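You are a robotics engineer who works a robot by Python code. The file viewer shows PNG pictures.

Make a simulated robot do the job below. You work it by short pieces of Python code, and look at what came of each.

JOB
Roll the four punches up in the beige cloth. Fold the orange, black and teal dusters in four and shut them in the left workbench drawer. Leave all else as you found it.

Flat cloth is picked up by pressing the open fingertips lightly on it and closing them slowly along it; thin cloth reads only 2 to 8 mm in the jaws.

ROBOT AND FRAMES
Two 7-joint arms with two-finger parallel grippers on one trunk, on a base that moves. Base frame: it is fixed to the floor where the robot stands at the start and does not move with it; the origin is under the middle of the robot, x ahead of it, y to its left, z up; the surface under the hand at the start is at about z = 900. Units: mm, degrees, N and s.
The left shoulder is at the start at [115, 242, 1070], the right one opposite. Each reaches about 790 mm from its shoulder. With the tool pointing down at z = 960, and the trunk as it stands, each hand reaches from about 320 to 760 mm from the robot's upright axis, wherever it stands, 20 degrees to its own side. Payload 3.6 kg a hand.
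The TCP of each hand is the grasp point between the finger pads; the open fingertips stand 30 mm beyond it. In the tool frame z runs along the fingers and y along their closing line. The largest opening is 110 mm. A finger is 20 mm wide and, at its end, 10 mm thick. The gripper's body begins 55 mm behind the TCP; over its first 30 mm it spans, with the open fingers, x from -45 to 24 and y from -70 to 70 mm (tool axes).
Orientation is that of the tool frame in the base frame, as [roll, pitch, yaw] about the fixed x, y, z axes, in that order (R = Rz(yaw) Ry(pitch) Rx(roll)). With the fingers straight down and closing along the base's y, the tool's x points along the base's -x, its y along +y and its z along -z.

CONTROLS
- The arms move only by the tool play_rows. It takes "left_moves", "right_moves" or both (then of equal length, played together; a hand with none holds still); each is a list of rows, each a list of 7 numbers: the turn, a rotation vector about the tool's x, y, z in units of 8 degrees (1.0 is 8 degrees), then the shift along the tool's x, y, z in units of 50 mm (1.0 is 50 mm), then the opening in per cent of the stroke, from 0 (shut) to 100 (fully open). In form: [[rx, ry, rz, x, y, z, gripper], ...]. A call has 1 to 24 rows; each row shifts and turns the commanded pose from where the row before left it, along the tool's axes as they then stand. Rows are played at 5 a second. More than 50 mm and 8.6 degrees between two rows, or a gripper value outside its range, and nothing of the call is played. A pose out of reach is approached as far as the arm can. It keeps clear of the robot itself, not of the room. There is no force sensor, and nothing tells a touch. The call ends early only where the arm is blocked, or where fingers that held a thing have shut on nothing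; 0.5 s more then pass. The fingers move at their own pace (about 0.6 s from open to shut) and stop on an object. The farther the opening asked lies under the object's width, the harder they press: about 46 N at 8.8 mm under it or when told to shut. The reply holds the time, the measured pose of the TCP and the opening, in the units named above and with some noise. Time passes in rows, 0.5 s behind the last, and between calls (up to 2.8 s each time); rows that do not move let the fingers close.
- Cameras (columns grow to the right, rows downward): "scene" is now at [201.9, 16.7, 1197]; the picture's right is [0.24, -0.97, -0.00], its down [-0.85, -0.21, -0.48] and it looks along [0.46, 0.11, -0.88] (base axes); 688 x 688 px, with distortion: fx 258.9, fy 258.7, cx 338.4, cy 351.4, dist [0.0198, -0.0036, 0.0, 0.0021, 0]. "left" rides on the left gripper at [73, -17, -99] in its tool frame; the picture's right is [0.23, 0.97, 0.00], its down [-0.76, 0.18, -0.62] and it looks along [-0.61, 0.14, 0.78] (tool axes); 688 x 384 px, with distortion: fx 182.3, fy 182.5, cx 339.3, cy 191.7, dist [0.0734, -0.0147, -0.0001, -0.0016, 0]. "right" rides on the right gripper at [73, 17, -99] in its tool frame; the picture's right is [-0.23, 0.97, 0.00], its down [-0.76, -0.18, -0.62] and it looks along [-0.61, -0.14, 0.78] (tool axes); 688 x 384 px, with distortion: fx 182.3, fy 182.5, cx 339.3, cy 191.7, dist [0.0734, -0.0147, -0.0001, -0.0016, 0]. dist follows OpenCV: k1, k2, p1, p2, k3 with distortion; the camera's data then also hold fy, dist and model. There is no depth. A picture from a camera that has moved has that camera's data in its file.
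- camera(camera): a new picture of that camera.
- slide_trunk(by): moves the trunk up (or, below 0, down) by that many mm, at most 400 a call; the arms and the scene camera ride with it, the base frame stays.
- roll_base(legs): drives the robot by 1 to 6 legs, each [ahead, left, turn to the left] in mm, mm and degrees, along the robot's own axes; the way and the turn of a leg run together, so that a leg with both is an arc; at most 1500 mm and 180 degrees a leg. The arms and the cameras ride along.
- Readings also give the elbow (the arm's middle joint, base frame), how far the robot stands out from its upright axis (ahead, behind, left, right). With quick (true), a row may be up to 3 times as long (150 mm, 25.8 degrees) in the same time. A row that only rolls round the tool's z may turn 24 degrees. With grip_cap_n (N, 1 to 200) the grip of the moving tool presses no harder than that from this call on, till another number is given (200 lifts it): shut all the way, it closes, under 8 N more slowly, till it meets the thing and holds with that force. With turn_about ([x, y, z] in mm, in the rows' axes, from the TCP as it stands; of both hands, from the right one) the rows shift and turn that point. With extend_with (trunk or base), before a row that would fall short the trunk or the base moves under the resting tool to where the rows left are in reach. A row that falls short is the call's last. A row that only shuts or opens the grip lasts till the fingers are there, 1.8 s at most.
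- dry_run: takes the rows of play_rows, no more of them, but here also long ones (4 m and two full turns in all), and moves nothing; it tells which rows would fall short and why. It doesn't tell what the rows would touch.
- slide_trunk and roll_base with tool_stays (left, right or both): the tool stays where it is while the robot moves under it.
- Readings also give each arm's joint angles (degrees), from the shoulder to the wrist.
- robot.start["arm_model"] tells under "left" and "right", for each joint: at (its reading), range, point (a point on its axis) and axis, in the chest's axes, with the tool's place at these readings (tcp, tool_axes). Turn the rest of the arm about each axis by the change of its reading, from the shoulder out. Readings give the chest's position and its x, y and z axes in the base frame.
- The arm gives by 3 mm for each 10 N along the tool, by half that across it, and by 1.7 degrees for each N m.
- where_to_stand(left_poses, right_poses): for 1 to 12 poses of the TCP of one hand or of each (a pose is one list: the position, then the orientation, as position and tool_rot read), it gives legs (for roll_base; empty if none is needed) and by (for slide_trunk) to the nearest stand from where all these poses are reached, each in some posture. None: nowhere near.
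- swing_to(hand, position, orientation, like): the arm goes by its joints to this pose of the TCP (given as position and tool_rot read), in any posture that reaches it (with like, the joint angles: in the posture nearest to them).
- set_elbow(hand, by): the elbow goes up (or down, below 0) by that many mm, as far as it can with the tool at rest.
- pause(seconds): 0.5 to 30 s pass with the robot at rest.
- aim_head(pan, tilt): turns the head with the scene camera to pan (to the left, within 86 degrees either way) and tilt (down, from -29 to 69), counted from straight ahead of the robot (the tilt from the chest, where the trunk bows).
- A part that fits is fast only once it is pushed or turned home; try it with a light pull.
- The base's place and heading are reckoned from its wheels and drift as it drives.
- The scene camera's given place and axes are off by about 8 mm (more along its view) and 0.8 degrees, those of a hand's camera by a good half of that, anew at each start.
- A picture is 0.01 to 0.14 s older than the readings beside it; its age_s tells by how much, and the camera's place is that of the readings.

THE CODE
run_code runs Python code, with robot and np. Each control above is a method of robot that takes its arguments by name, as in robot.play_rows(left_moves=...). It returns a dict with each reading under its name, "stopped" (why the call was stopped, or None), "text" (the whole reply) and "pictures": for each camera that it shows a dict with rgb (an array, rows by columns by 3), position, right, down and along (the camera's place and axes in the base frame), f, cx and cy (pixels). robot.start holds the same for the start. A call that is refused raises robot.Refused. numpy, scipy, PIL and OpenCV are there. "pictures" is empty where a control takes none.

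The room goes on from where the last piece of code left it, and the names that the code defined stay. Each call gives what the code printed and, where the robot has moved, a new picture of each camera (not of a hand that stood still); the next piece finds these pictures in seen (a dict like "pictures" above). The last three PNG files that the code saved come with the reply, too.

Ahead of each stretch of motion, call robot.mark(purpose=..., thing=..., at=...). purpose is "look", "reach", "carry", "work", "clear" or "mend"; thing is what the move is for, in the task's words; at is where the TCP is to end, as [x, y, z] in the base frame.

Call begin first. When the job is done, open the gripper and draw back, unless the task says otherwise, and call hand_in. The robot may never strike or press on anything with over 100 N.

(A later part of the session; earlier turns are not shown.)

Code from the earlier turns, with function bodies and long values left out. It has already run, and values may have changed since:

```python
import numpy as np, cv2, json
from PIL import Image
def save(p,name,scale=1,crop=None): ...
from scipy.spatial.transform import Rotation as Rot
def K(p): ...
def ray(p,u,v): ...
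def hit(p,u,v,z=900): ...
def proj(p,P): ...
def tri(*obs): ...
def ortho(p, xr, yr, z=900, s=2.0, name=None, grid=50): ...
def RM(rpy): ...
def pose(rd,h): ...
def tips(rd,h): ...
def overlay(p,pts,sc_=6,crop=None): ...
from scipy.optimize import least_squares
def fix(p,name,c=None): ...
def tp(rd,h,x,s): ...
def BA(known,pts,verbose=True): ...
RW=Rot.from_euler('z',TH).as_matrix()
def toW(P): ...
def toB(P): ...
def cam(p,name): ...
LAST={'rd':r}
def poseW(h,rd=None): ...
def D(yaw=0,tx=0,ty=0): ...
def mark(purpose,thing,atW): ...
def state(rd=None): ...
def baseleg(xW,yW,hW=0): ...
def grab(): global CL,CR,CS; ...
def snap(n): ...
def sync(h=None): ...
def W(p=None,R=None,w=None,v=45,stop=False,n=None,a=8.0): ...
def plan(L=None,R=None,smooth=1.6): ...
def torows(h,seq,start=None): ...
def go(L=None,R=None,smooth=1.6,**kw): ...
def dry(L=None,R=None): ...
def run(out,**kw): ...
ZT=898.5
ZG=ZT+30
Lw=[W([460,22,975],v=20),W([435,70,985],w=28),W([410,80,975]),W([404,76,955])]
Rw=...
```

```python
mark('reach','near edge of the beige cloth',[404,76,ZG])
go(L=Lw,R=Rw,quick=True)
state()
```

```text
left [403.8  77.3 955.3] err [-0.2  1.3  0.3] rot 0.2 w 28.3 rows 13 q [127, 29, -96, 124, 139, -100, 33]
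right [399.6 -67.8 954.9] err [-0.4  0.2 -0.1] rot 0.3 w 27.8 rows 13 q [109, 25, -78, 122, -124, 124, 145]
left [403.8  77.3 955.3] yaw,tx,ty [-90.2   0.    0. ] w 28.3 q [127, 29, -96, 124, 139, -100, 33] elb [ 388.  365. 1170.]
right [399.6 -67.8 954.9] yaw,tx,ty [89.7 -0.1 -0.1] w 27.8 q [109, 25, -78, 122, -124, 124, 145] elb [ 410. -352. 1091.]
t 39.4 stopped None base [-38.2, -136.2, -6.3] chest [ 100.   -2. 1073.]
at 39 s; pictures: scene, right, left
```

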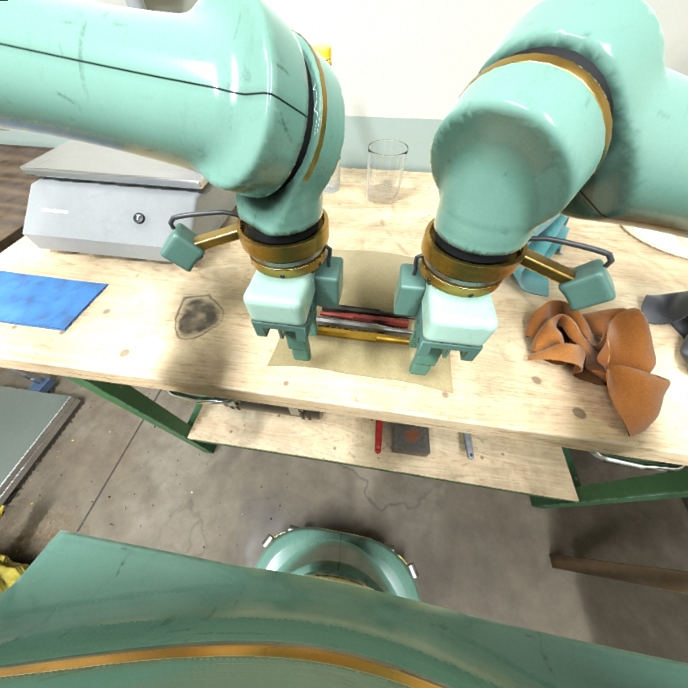

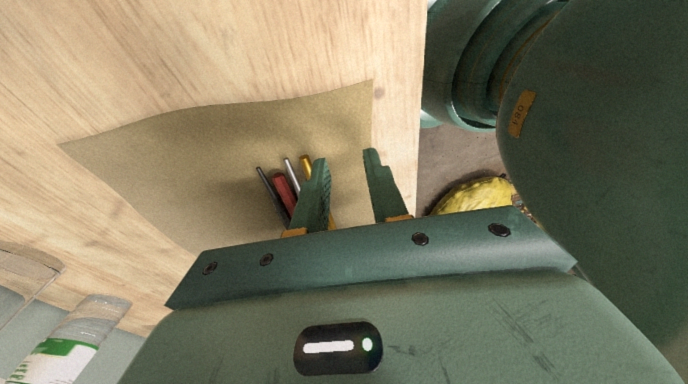

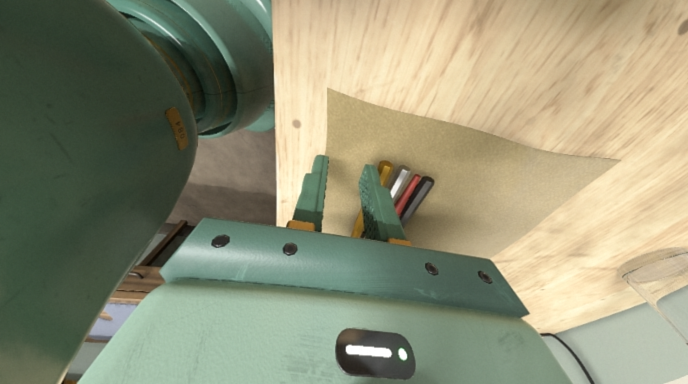

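```python
grab()
a=ortho(CL,(340,560),(-130,150),ZT+2,4,'a.png',grid=20)
a=ortho(CR,(340,560),(-150,130),ZT+2,4,'b.png',grid=20)
a=ortho(CS,(340,660),(-150,150),ZT+8,3,'c.png',grid=20)
```

```text
at 39 s; pictures: a.png, b.png, c.png
```

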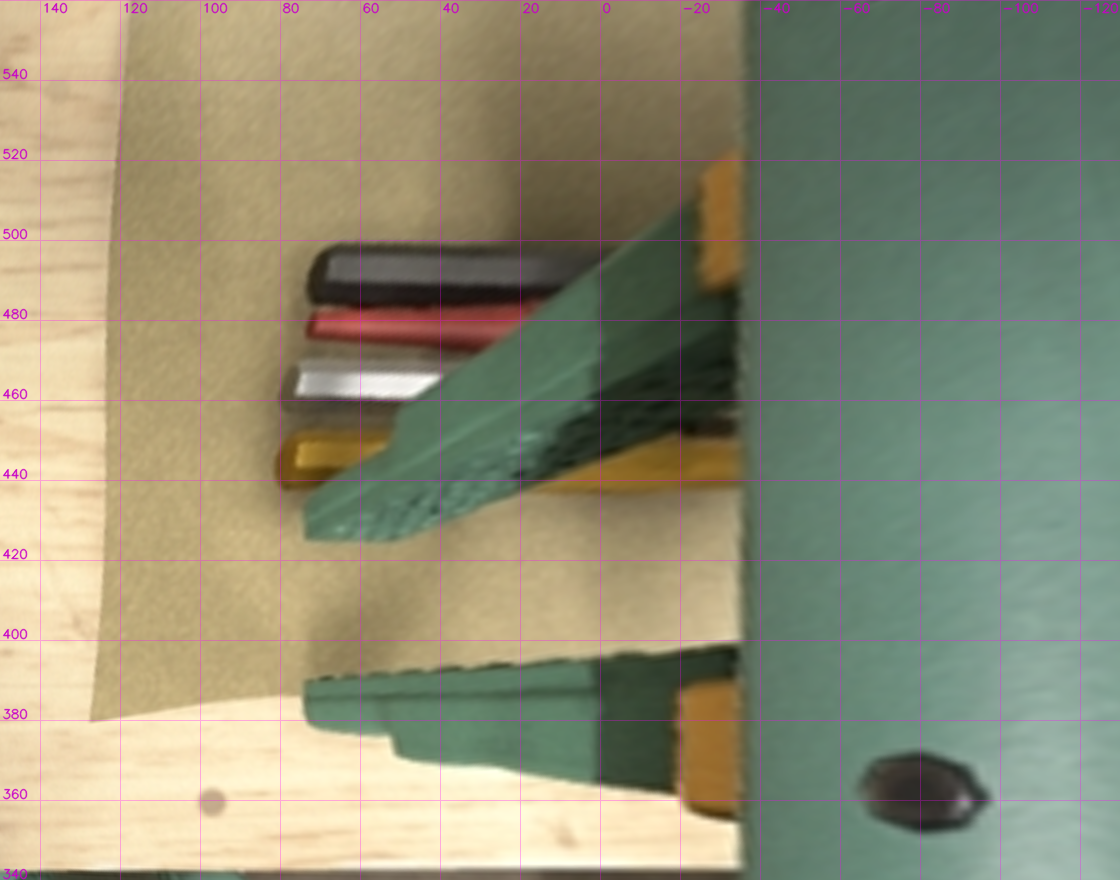

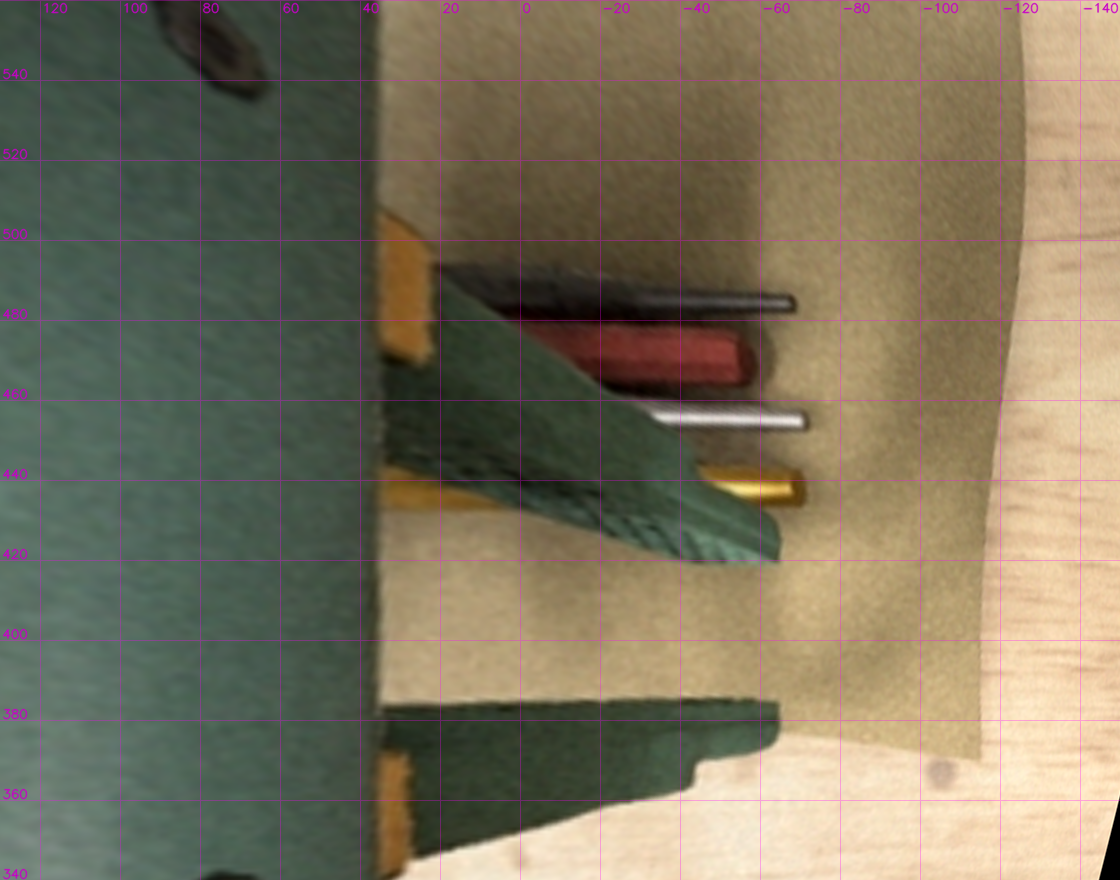

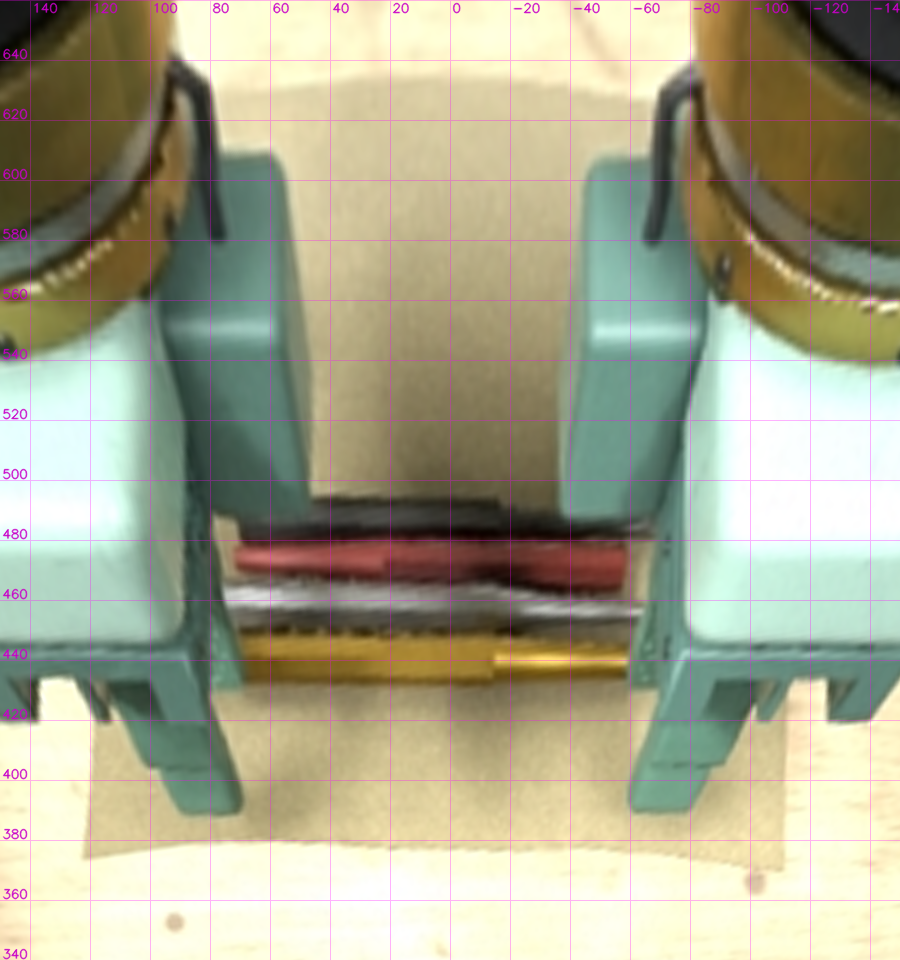

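```python
go(L=[W([407,74,938],v=18),W([407,74,928.5],v=6)],R=[W([399,-66,938],v=18),W([399,-66,928.5],v=6)])
```

```text
left [406.9  74.6 930. ] err [-0.1  0.6  1.5] rot 0.2 w 28.3 rows 3 q [124, 29, -98, 124, 134, -99, 33]
right [398.7 -65.6 932.5] err [-0.3  0.4  4. ] rot 0.2 w 27.6 rows 3 q [106, 25, -80, 123, -126, 122, 146]
at 40 s; pictures: scene, right, left
```

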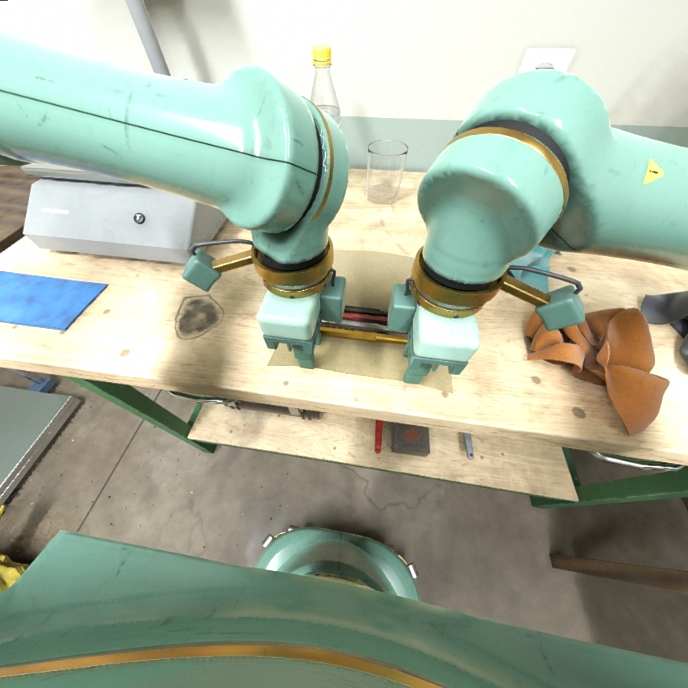

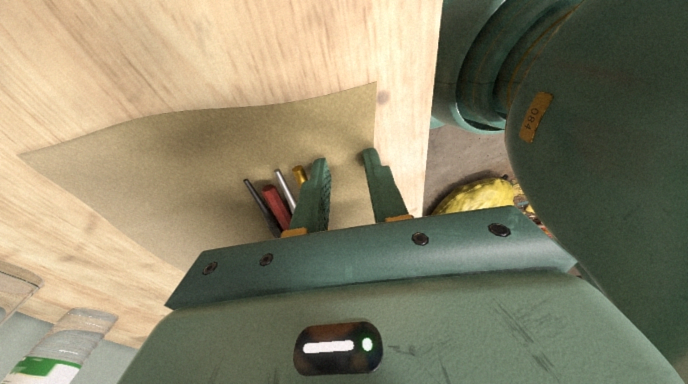

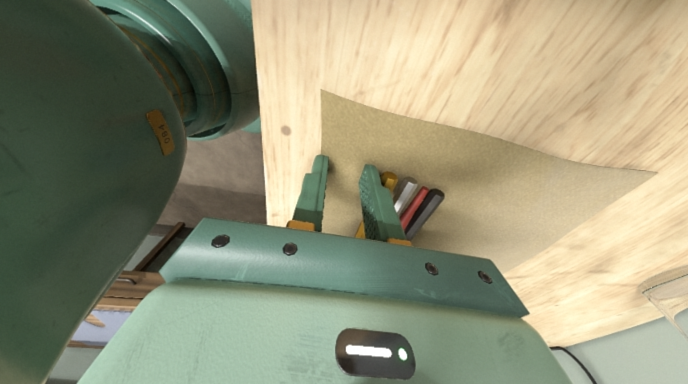

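```python
mark('work','near edge of the beige cloth',[419,74,929])
go(L=[W([410,74,928.3],w=22),W([413,74,928.3],w=16),W([416,74,928.3],w=10),W([419,74,928.3],w=0),W(n=2)],
   R=[W([402,-66,930.5],w=22),W([405,-66,930.5],w=16),W([408,-66,930.5],w=10),W([411,-66,930.5],w=0),W(n=2)],smooth=0.01,grip_cap_n=30)
```

```text
left [418.3  74.7 930.2] err [-0.7  0.7  1.9] rot 0.2 w 2.2 rows 6 q [123, 29, -98, 122, 134, -99, 32]
right [410.7 -65.5 932.7] err [-0.3  0.5  2.2] rot 0.1 w 1.9 rows 6 q [107, 25, -80, 121, -126, 122, 144]
at 42 s; pictures: scene, right, left
```

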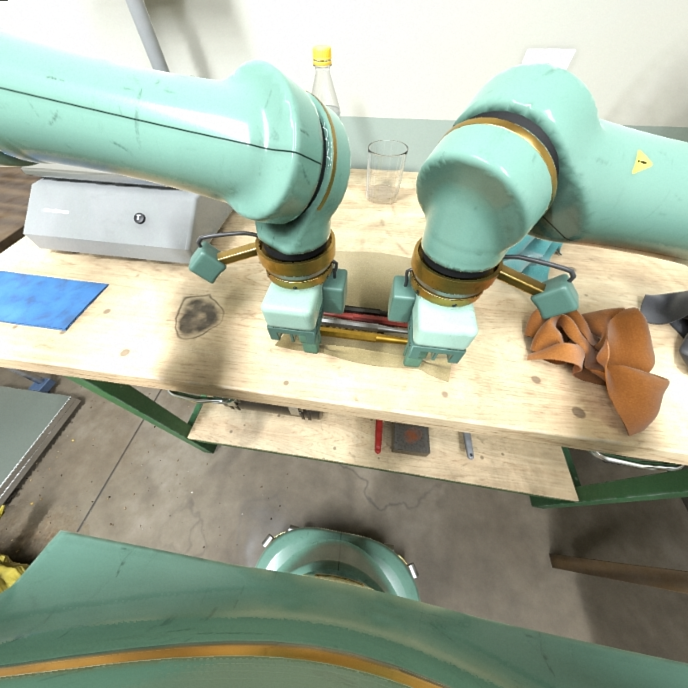

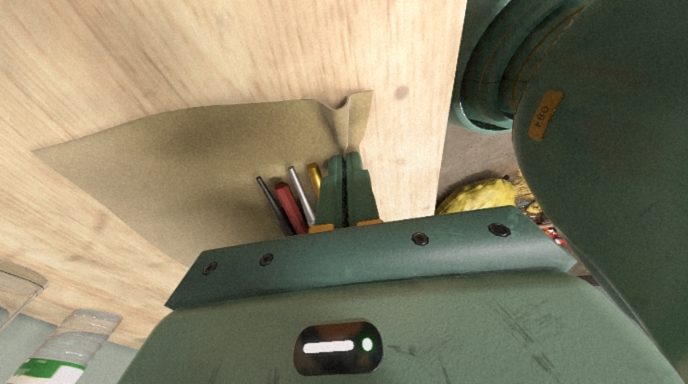

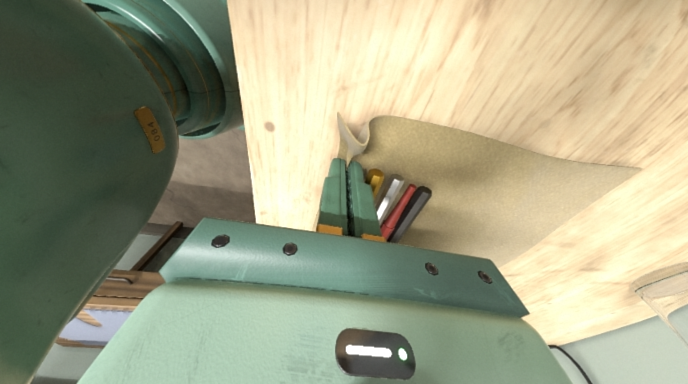

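```python
ROFF=np.array([-5.,0,2.5])   # right hand's told place minus left hand's for the same spot
def T(tip,Rm,**k): return W(np.array(tip,float)-30*Rm[:,2],Rm,**k)
def both(x,z,ty,yl=74,yr=-66,dxr=0,**k):
    return T([x,yl,z],D(-90,0,ty),**k),T(np.array([x+dxr,yr,z])+ROFF,D(90,0,ty),**k)
def go2(ws,**kw): return go(L=[a for a,b in ws],R=[b for a,b in ws],**kw)
def dry2(ws): return dry(L=[a for a,b in ws],R=[b for a,b in ws])
ws=[both(424,914,3,dxr=-3,v=10),both(438,926,10,dxr=-3,v=10),both(470,928,25,dxr=-2,v=9),both(500,927,38,dxr=-2,v=8)]
dry2(ws)
mark('work','beige cloth over the punches',[518,74,951])
go2(ws)
```

```text
left hand would fall short: row 3, 4 (row 3: joint 5 at its end (1 is at the shoulder); short by 5.0 mm and 2.0 degrees; another posture of the arm reaches the last pose; with extend_with the robot looks for a place from which the rows are in reach)
NOTE ['left hand out of reach, approached as far as the arm can: row 9 (row 9: joint 5 at its end (1 is at the shoulder); short by 8.0 mm and 3.0 degrees)']
left [478.4  74.8 953.5] err [-40.1   0.8   2.9] rot 14.7 w 2.2 rows 13 q [115, 22, -93, 89, 164, -124, 23]
right [480.2 -66.1 957.5] err [-31.2  -0.1   4.4] rot 11.2 w 1.9 rows 13 q [111, 18, -87, 84, -109, 133, 111]
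at 45 s; pictures: scene, right, left
```

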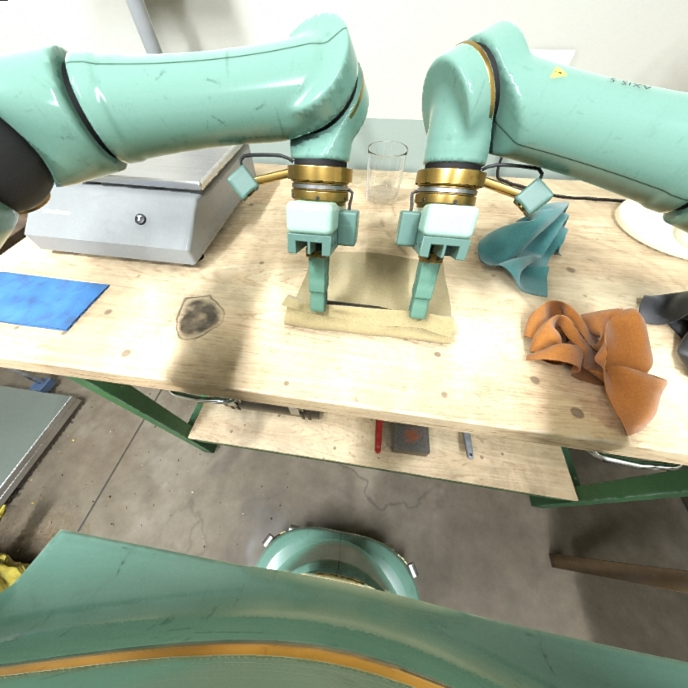

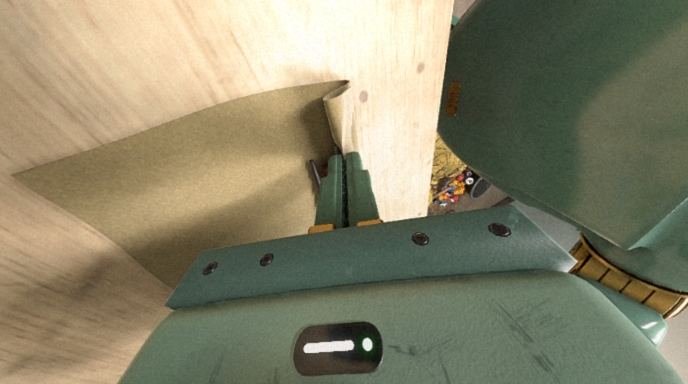

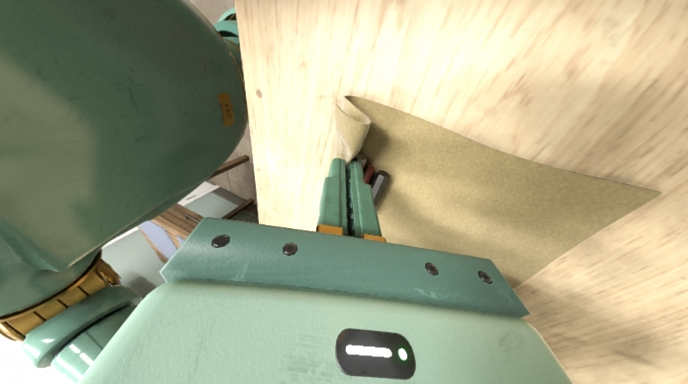

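```python
sync(); grab(); state()
AM=robot.start['arm_model']
def fk(h,q):
    m=AM[h]; Rm=np.eye(3); t=np.zeros(3); pts=[];axs=[]
    for i in range(7):
        a=np.array(m['axis'][i]);a=a/np.linalg.norm(a); p=np.array(m['point'][i]); pts.append(Rm@p+t); axs.append(Rm@a)
        Ri=Rot.from_rotvec(a*np.radians(q[i]-m['at'][i])).as_matrix(); t=Rm@(p-Ri@p)+t; Rm=Rm@Ri
    TA=np.array(m['tool_axes']).T; U,_,V=np.linalg.svd(TA)
    return Rm@np.array(m['tcp'])+t,Rm@(U@V),np.array(pts),np.array(axs)
def chest():
    rd=LAST['rd']; return toW(rd['chest position']),RW.T@np.array(rd['chest axes']).T
def fkW(h,q):
    c,C=chest(); p,Rm,pts,axs=fk(h,q); return c+C@p,C@Rm,pts@C.T+c
def ikW(h,p,Rm,q0,elbz=None):
    lo,hi=np.array(AM[h]['range']).T
    def f(q):
        a,b,pts=fkW(h,q); e=list(a-p)+list(200*Rot.from_matrix(b@Rm.T).as_rotvec())+list(0.002*(q-q0))
        if elbz is not None: e.append(0.05*(pts[3][2]-elbz))
        return np.array(e)
    s=least_squares(f,np.clip(q0,lo+1.1,hi-1.1),bounds=(lo+1,hi-1)); a,b,pts=fkW(h,s.x)
    return s.x.round(0),round(float(np.linalg.norm(f(s.x)[:6])),1),pts[3].round(0)
for h in('left','right'):
    q=np.array(LAST['rd'][h+'_joint angles']); print(fkW(h,q)[0],poseW(h)[0])
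q=np.array(LAST['rd']['left_joint angles'])
for ez in(1170,1100,1050,1000):
    for ty in(0,40,60):
        k=both(505,925,ty)[0]; print(ez,ty,ikW('left',k['p'],k['R'],q,ez))
save(CL,'a.png',5,(270,70,450,240)); save(CR,'b.png',5,(270,60,450,240)); save(CS,'c.png',5,(265,235,475,365))
```

```text
left [478.4  74.8 953.5] yaw,tx,ty [-90.    0.   23.3] w 2.2 q [115, 22, -93, 89, 164, -124, 23] elb [ 415.  329. 1119.]
right [480.2 -66.1 957.5] yaw,tx,ty [90.   0.3 26.8] w 1.9 q [111, 18, -87, 84, -109, 133, 111] elb [ 419. -316. 1100.]
t 44.4 stopped None base [-38.2, -136.2, -6.3] chest [  99.   -2. 1075.]
[477.75908219  74.79346944 954.44488325] [478.38725336  74.82710619 953.5       ]
[479.54590896 -65.87829    957.98485209] [480.2390367  -66.10724342 957.5       ]
1170 0 (array([ 126.,   25., -102.,  101.,  139., -100.,   15.]), 0.0, array([ 398.,  342., 1170.]))
1170 40 (array([ 104.,   19.,  -83.,   76.,  163., -133.,   23.]), 52.8, array([ 424.,  312., 1067.]))
1170 60 (array([  94.,   18.,  -74.,   72.,  163., -136.,   27.]), 108.6, array([ 421.,  309., 1020.]))
1100 0 (array([ 110.,   25.,  -83.,  101.,  138., -122.,   29.]), 0.0, array([ 413.,  345., 1100.]))
1100 40 (array([ 104.,   19.,  -83.,   76.,  163., -133.,   23.]), 52.8, array([ 424.,  312., 1067.]))
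1100 60 (array([  94.,   18.,  -74.,   72.,  163., -136.,   27.]), 108.6, array([ 421.,  309., 1019.]))
1050 0 (array([ 100.,   23.,  -69.,  101.,  143., -141.,   42.]), 0.0, array([ 418.,  333., 1050.]))
1050 40 (array([ 104.,   19.,  -83.,   76.,  163., -134.,   23.]), 52.8, array([ 424.,  312., 1066.]))
1050 60 (array([  94.,   18.,  -74.,   72.,  163., -136.,   27.]), 108.6, array([ 421.,  309., 1019.]))
1000 0 (array([  92.,   19.,  -59.,  101.,  155., -163.,   60.]), 0.1, array([ 418.,  317., 1014.]))
1000 40 (array([ 104.,   19.,  -83.,   76.,  163., -134.,   23.]), 52.8, array([ 424.,  312., 1066.]))
1000 60 (array([  94.,   18.,  -74.,   72.,  163., -136.,   28.]), 108.6, array([ 421.,  309., 1019.]))
at 45 s; pictures: a.png, b.png, c.png
```

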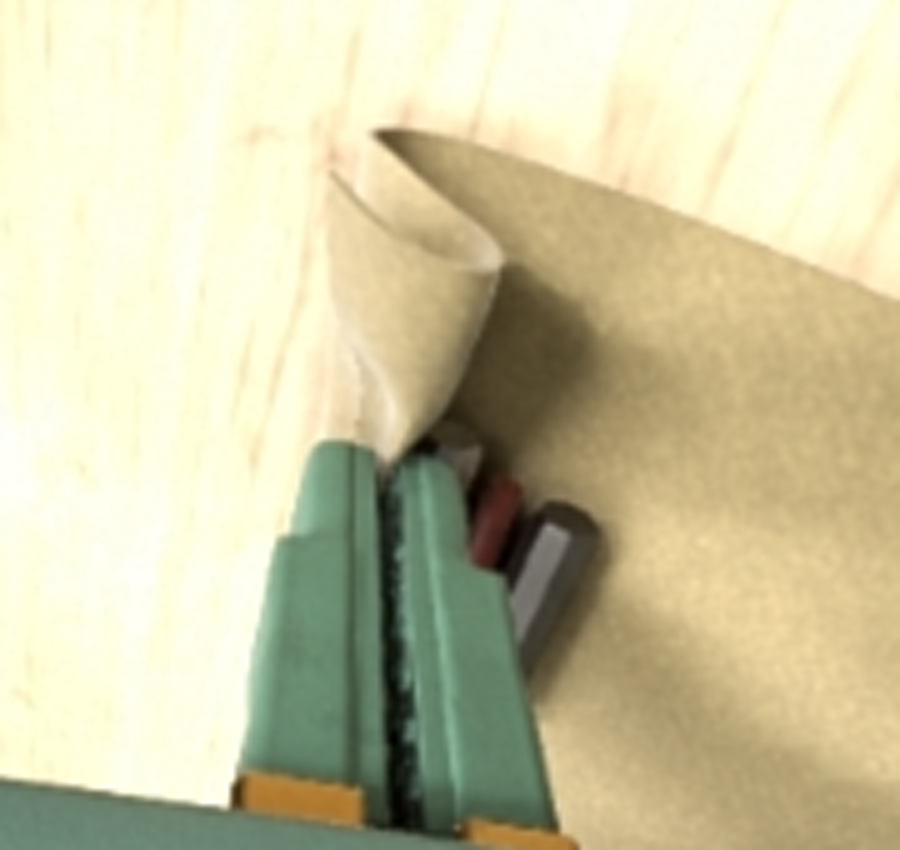

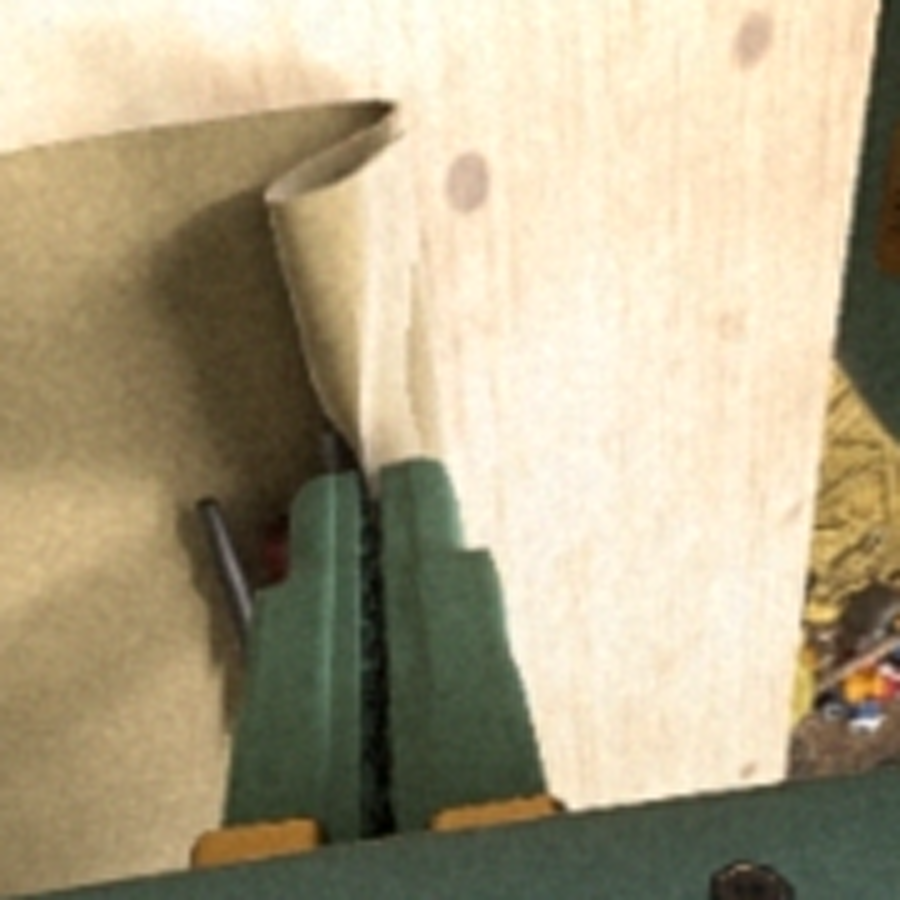

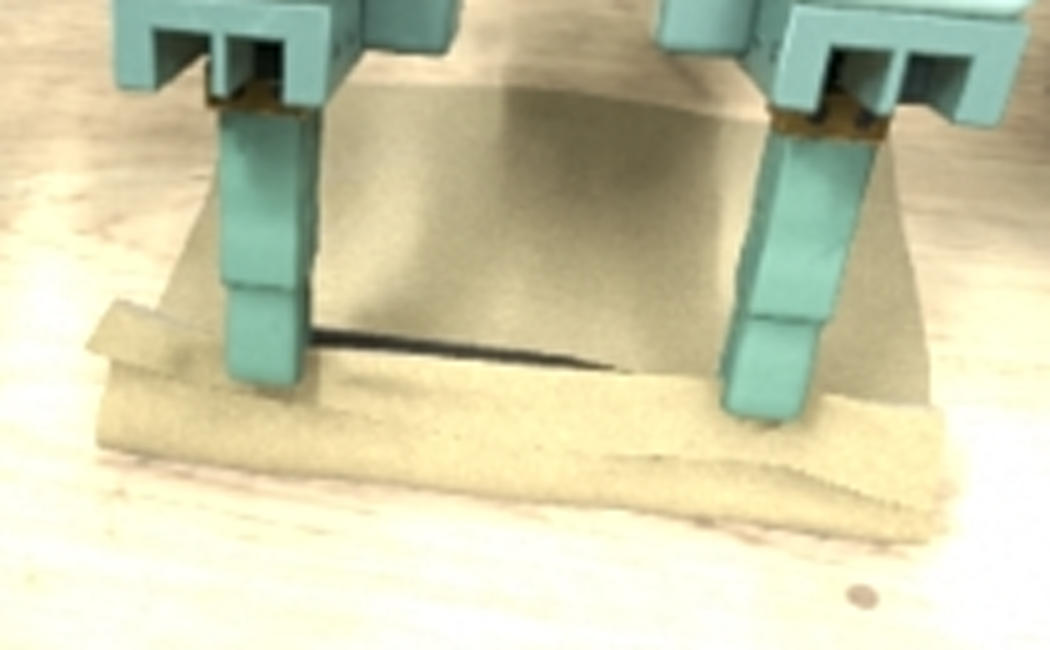

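```python
def check(out,start=None):
    n=len(next(iter(out.values()))); idx=sorted(set(np.linspace(0,n-1,min(n,24)).round().astype(int)))
    rd=robot.dry_run(**{h+'_moves':torows(h,[s[i] for i in idx]) for h,s in out.items()})
    if 'every row is in reach' not in rd['text'] or 'short' in rd['text']:
        print('DRY:',rd['text'][:900]); return False
    return True
def go(L=None,R=None,smooth=1.6,force=False,**kw):
    out=plan(L,R,smooth)
    if not force and not check(out): raise RuntimeError('not played')
    return run(out,**kw)
go2([both(485,926,20,v=8),both(505,925,17,v=8)])
grab()
save(CL,'a.png',5,(270,70,450,240)); save(CR,'b.png',5,(270,60,450,240))
```

```text
left [513.6  73.8 954.1] err [-0.2 -0.2  0.4] rot 0.3 w 2.2 rows 5 q [115, 21, -91, 85, 157, -124, 19]
right [508.7 -65.6 956.1] err [-0.   0.4 -0.1] rot 0.5 w 1.8 rows 5 q [113, 18, -88, 83, -114, 128, 112]
at 47 s; pictures: scene, right, left, a.png, b.png
```

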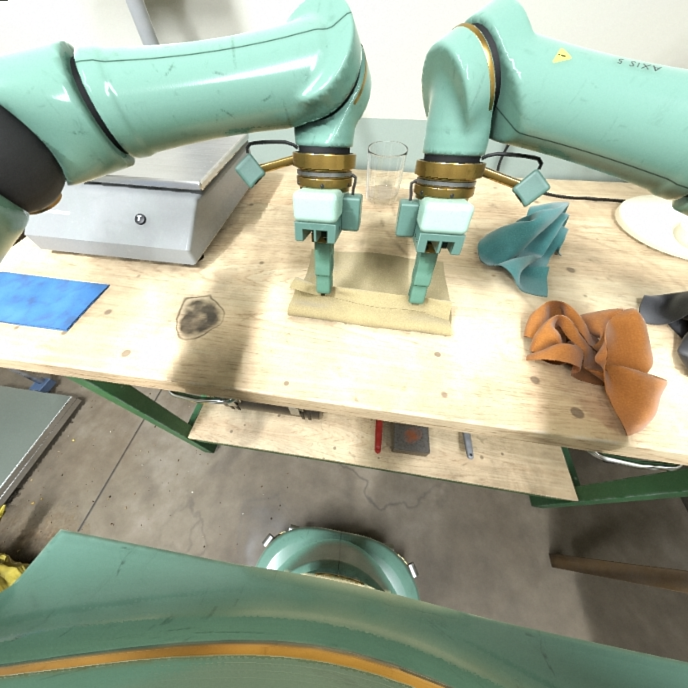

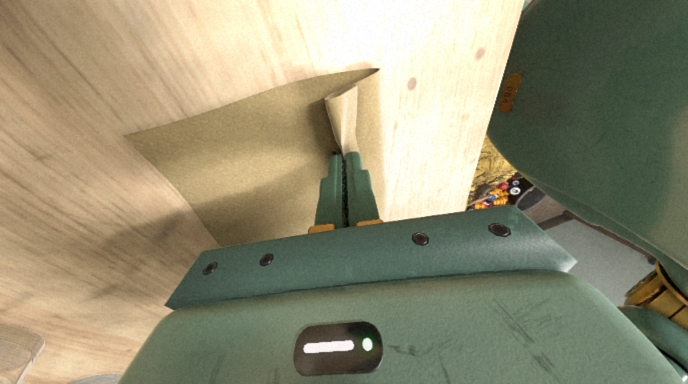

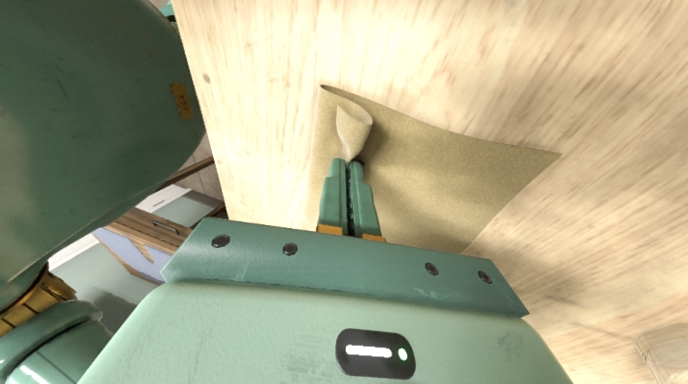

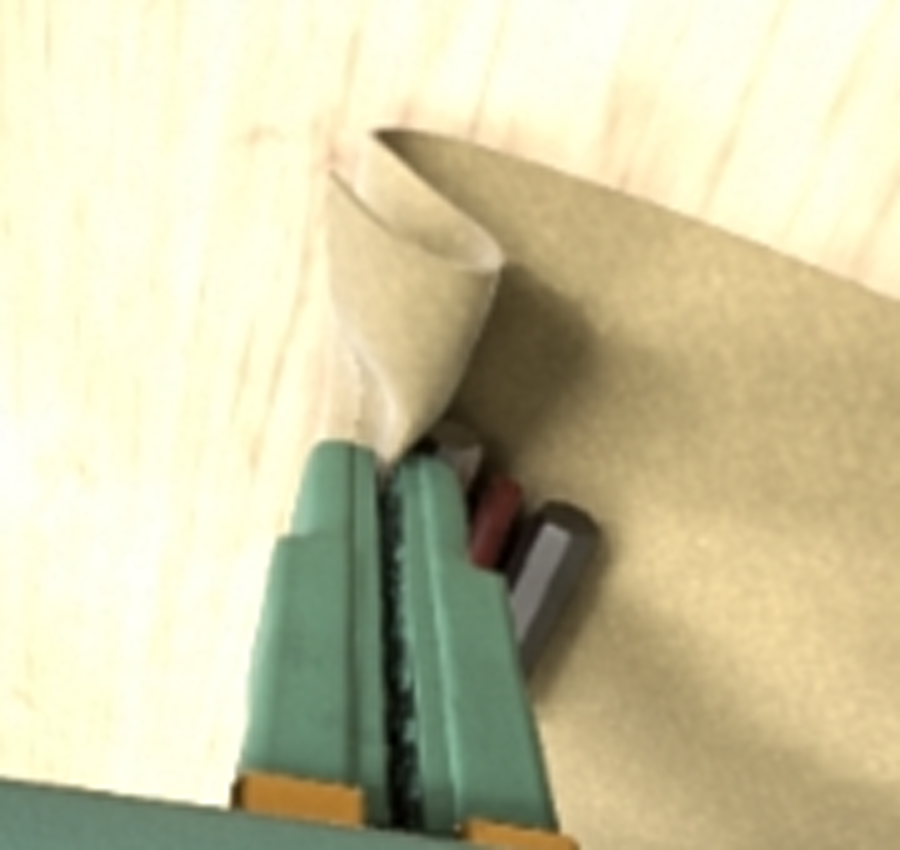

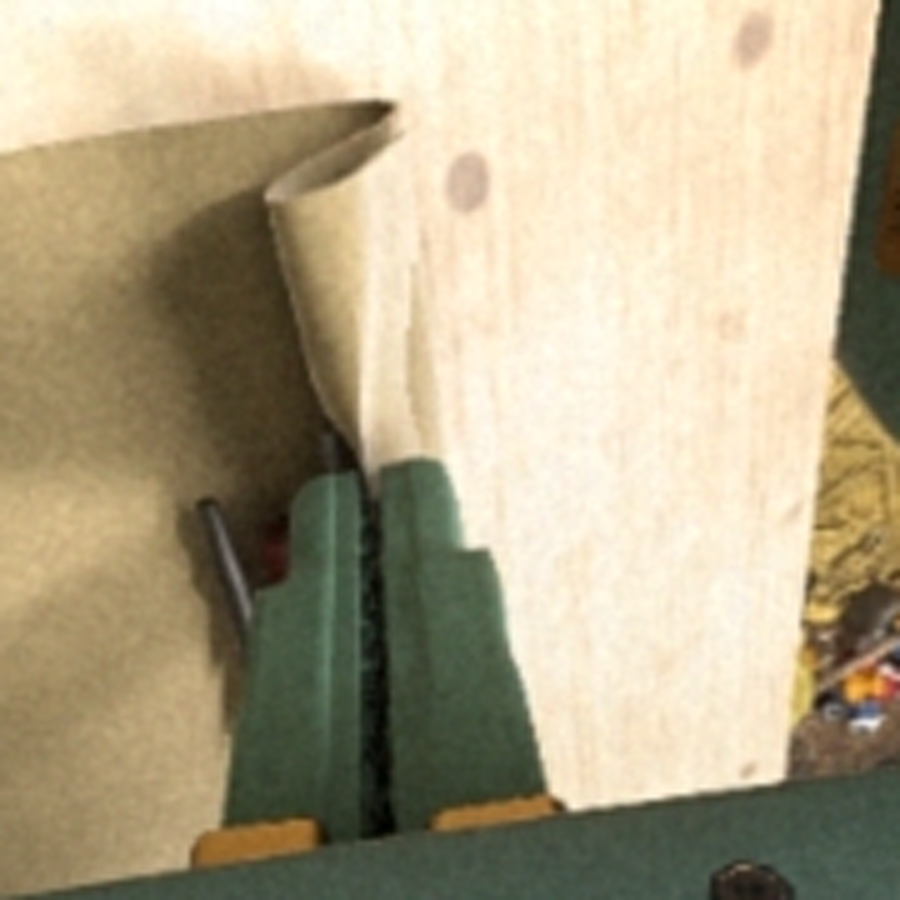

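```python
grab()
def fresh():
    global CS,CL,CR
    CS=snap('scene');CL=snap('left');CR=snap('right')
a=cv2.resize(CL['rgb'][70:240,270:450],None,fx=4,fy=4,interpolation=cv2.INTER_CUBIC); b=cv2.resize(CR['rgb'][55:225,260:440],None,fx=4,fy=4,interpolation=cv2.INTER_CUBIC)
Image.fromarray(np.hstack([a,b])).save('a.png')
ortho(CS,(420,700),(-150,150),ZT+6,3.5,'b.png',grid=20)
print('L fold',hit(CL,321,86,ZT+4),'far corner',hit(CL,560,153,ZT+1))
print('R fold',hit(CR,379,69,ZT+6),'far corner',hit(CR,125,134,ZT+3.5))
```

```text
L fold [467.78410288 122.19738479 902.5       ] far corner [633.74167868 123.08813193 899.5       ]
R fold [ 455.47208222 -116.11239033  904.5       ] far corner [ 624.1615473  -120.73484805  902.        ]
at 47 s; pictures: a.png, b.png
```

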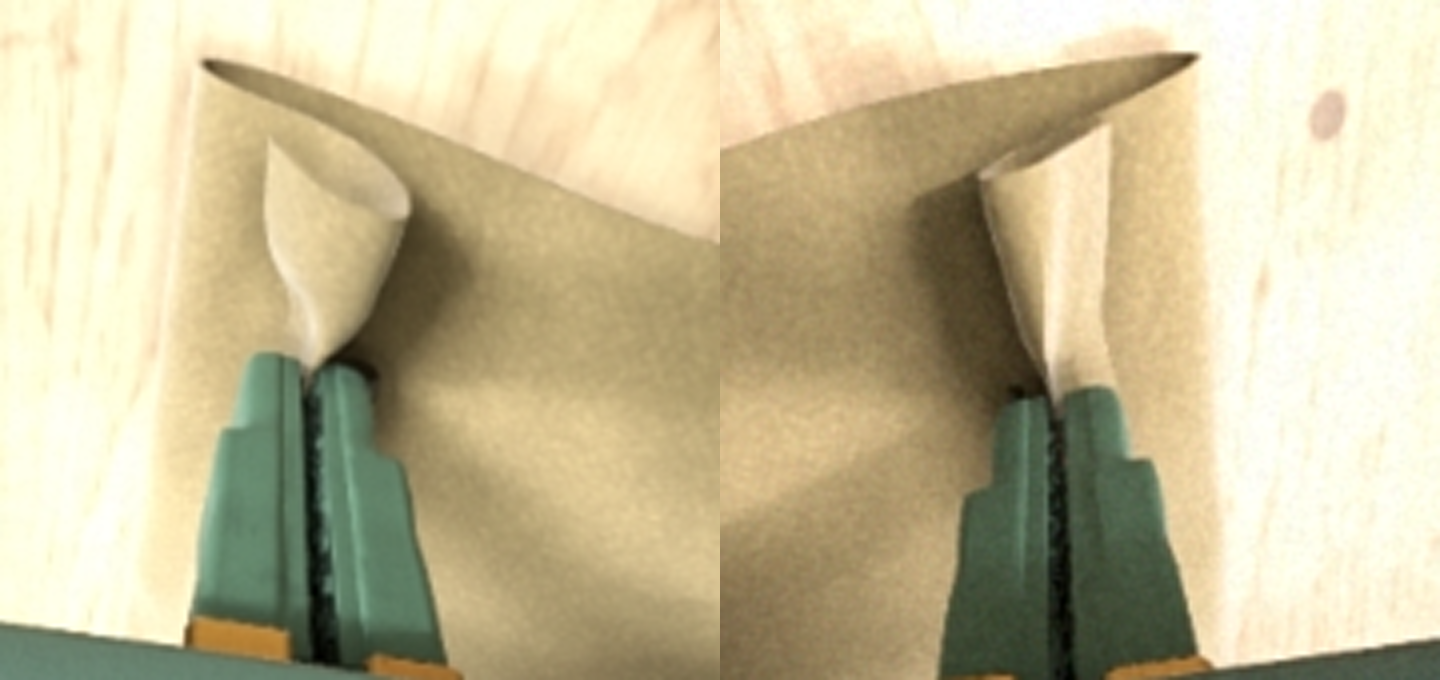

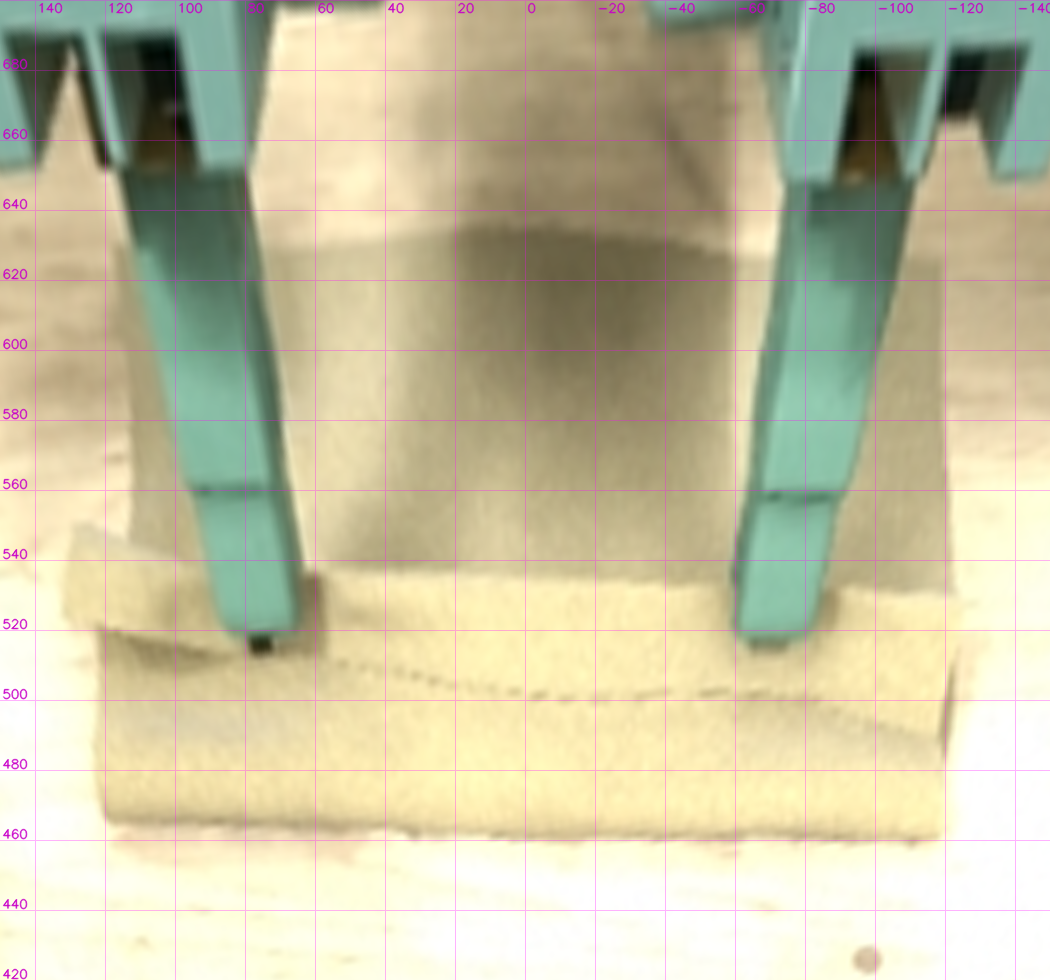

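```python
mark('work','hem of the beige cloth',[555,74,955])
go2([both(512,923,14,w=12,v=8),both(528,919,8,w=26,v=10),both(552,925,4,w=30,v=12)])
fresh()
a=cv2.resize(CL['rgb'][50:220,240:420],None,fx=4,fy=4,interpolation=cv2.INTER_CUBIC); b=cv2.resize(CR['rgb'][45:215,280:460],None,fx=4,fy=4,interpolation=cv2.INTER_CUBIC)
Image.fromarray(np.hstack([a,b])).save('a.png')
ortho(CS,(420,700),(-150,150),ZT+6,3.5,'b.png',grid=20)
```

```text
left [554.5  74.5 954.8] err [ 0.4  0.5 -0.1] rot 0.3 w 30.1 rows 5 q [113, 21, -88, 85, 142, -120, 16]
right [548.7 -66.5 957.9] err [-0.4 -0.5  0.5] rot 0.4 w 29.8 rows 5 q [114, 18, -88, 84, -121, 121, 115]
at 49 s; pictures: scene, right, left, a.png, b.png
```

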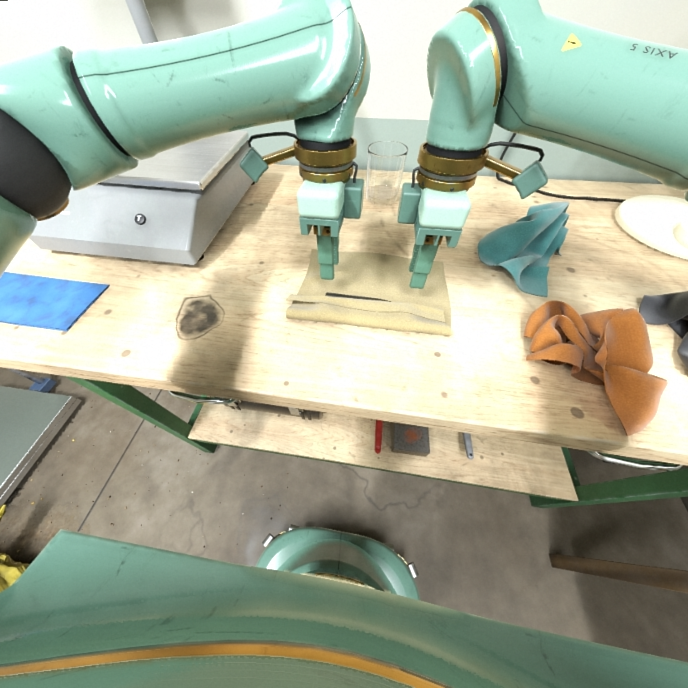

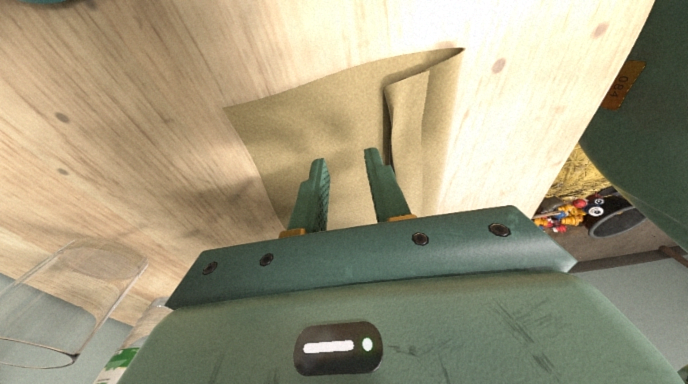

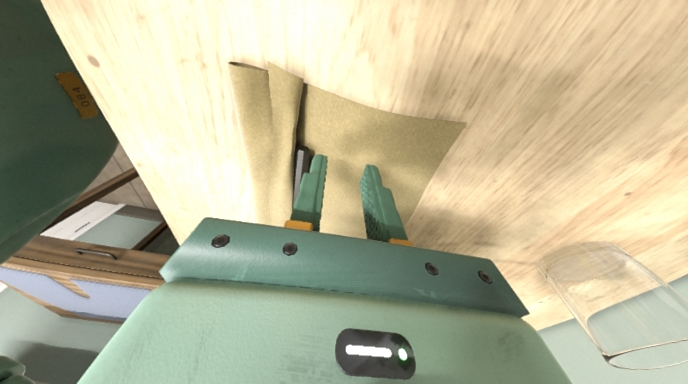

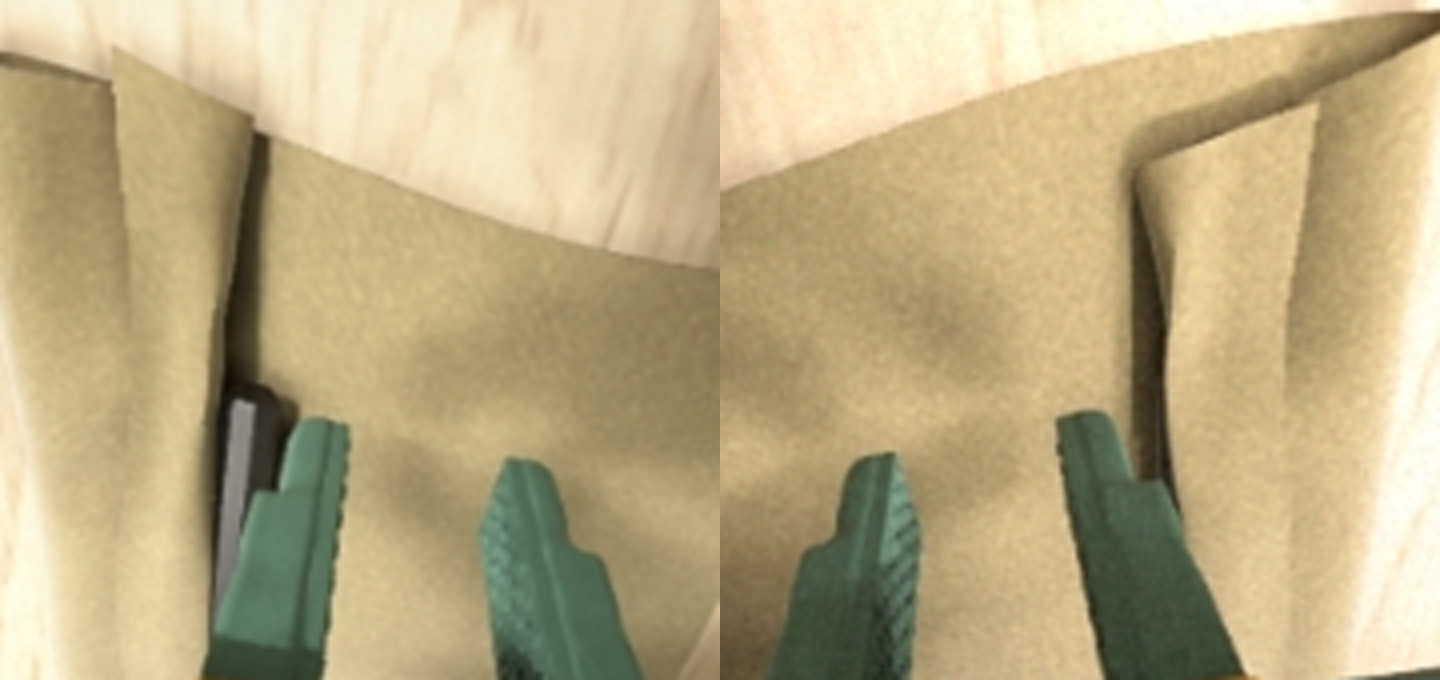

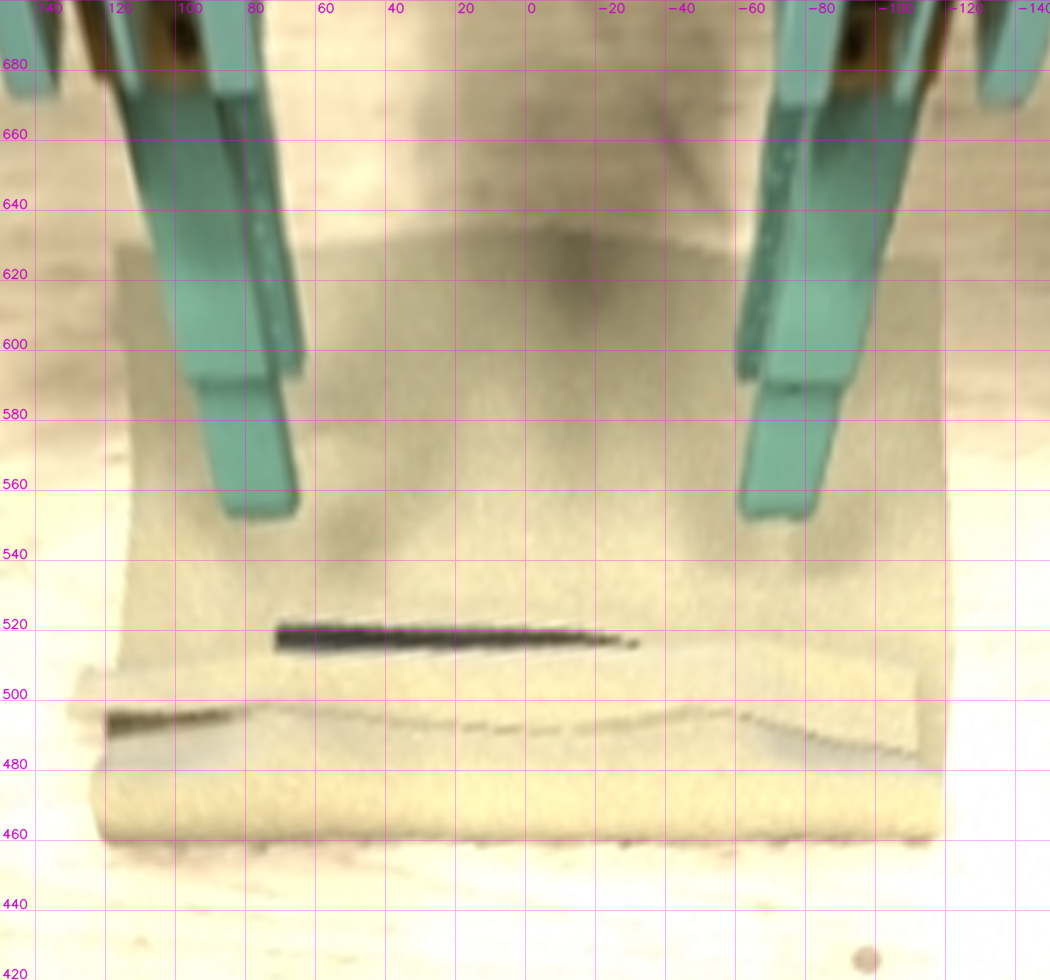

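```python
save(CS,'a.png',6,(275,270,465,345))
save(CL,'b.png',7,(215,45,335,185)); save(CR,'c.png',7,(365,35,485,175))
```

```text
at 49 s; pictures: a.png, b.png, c.png
```

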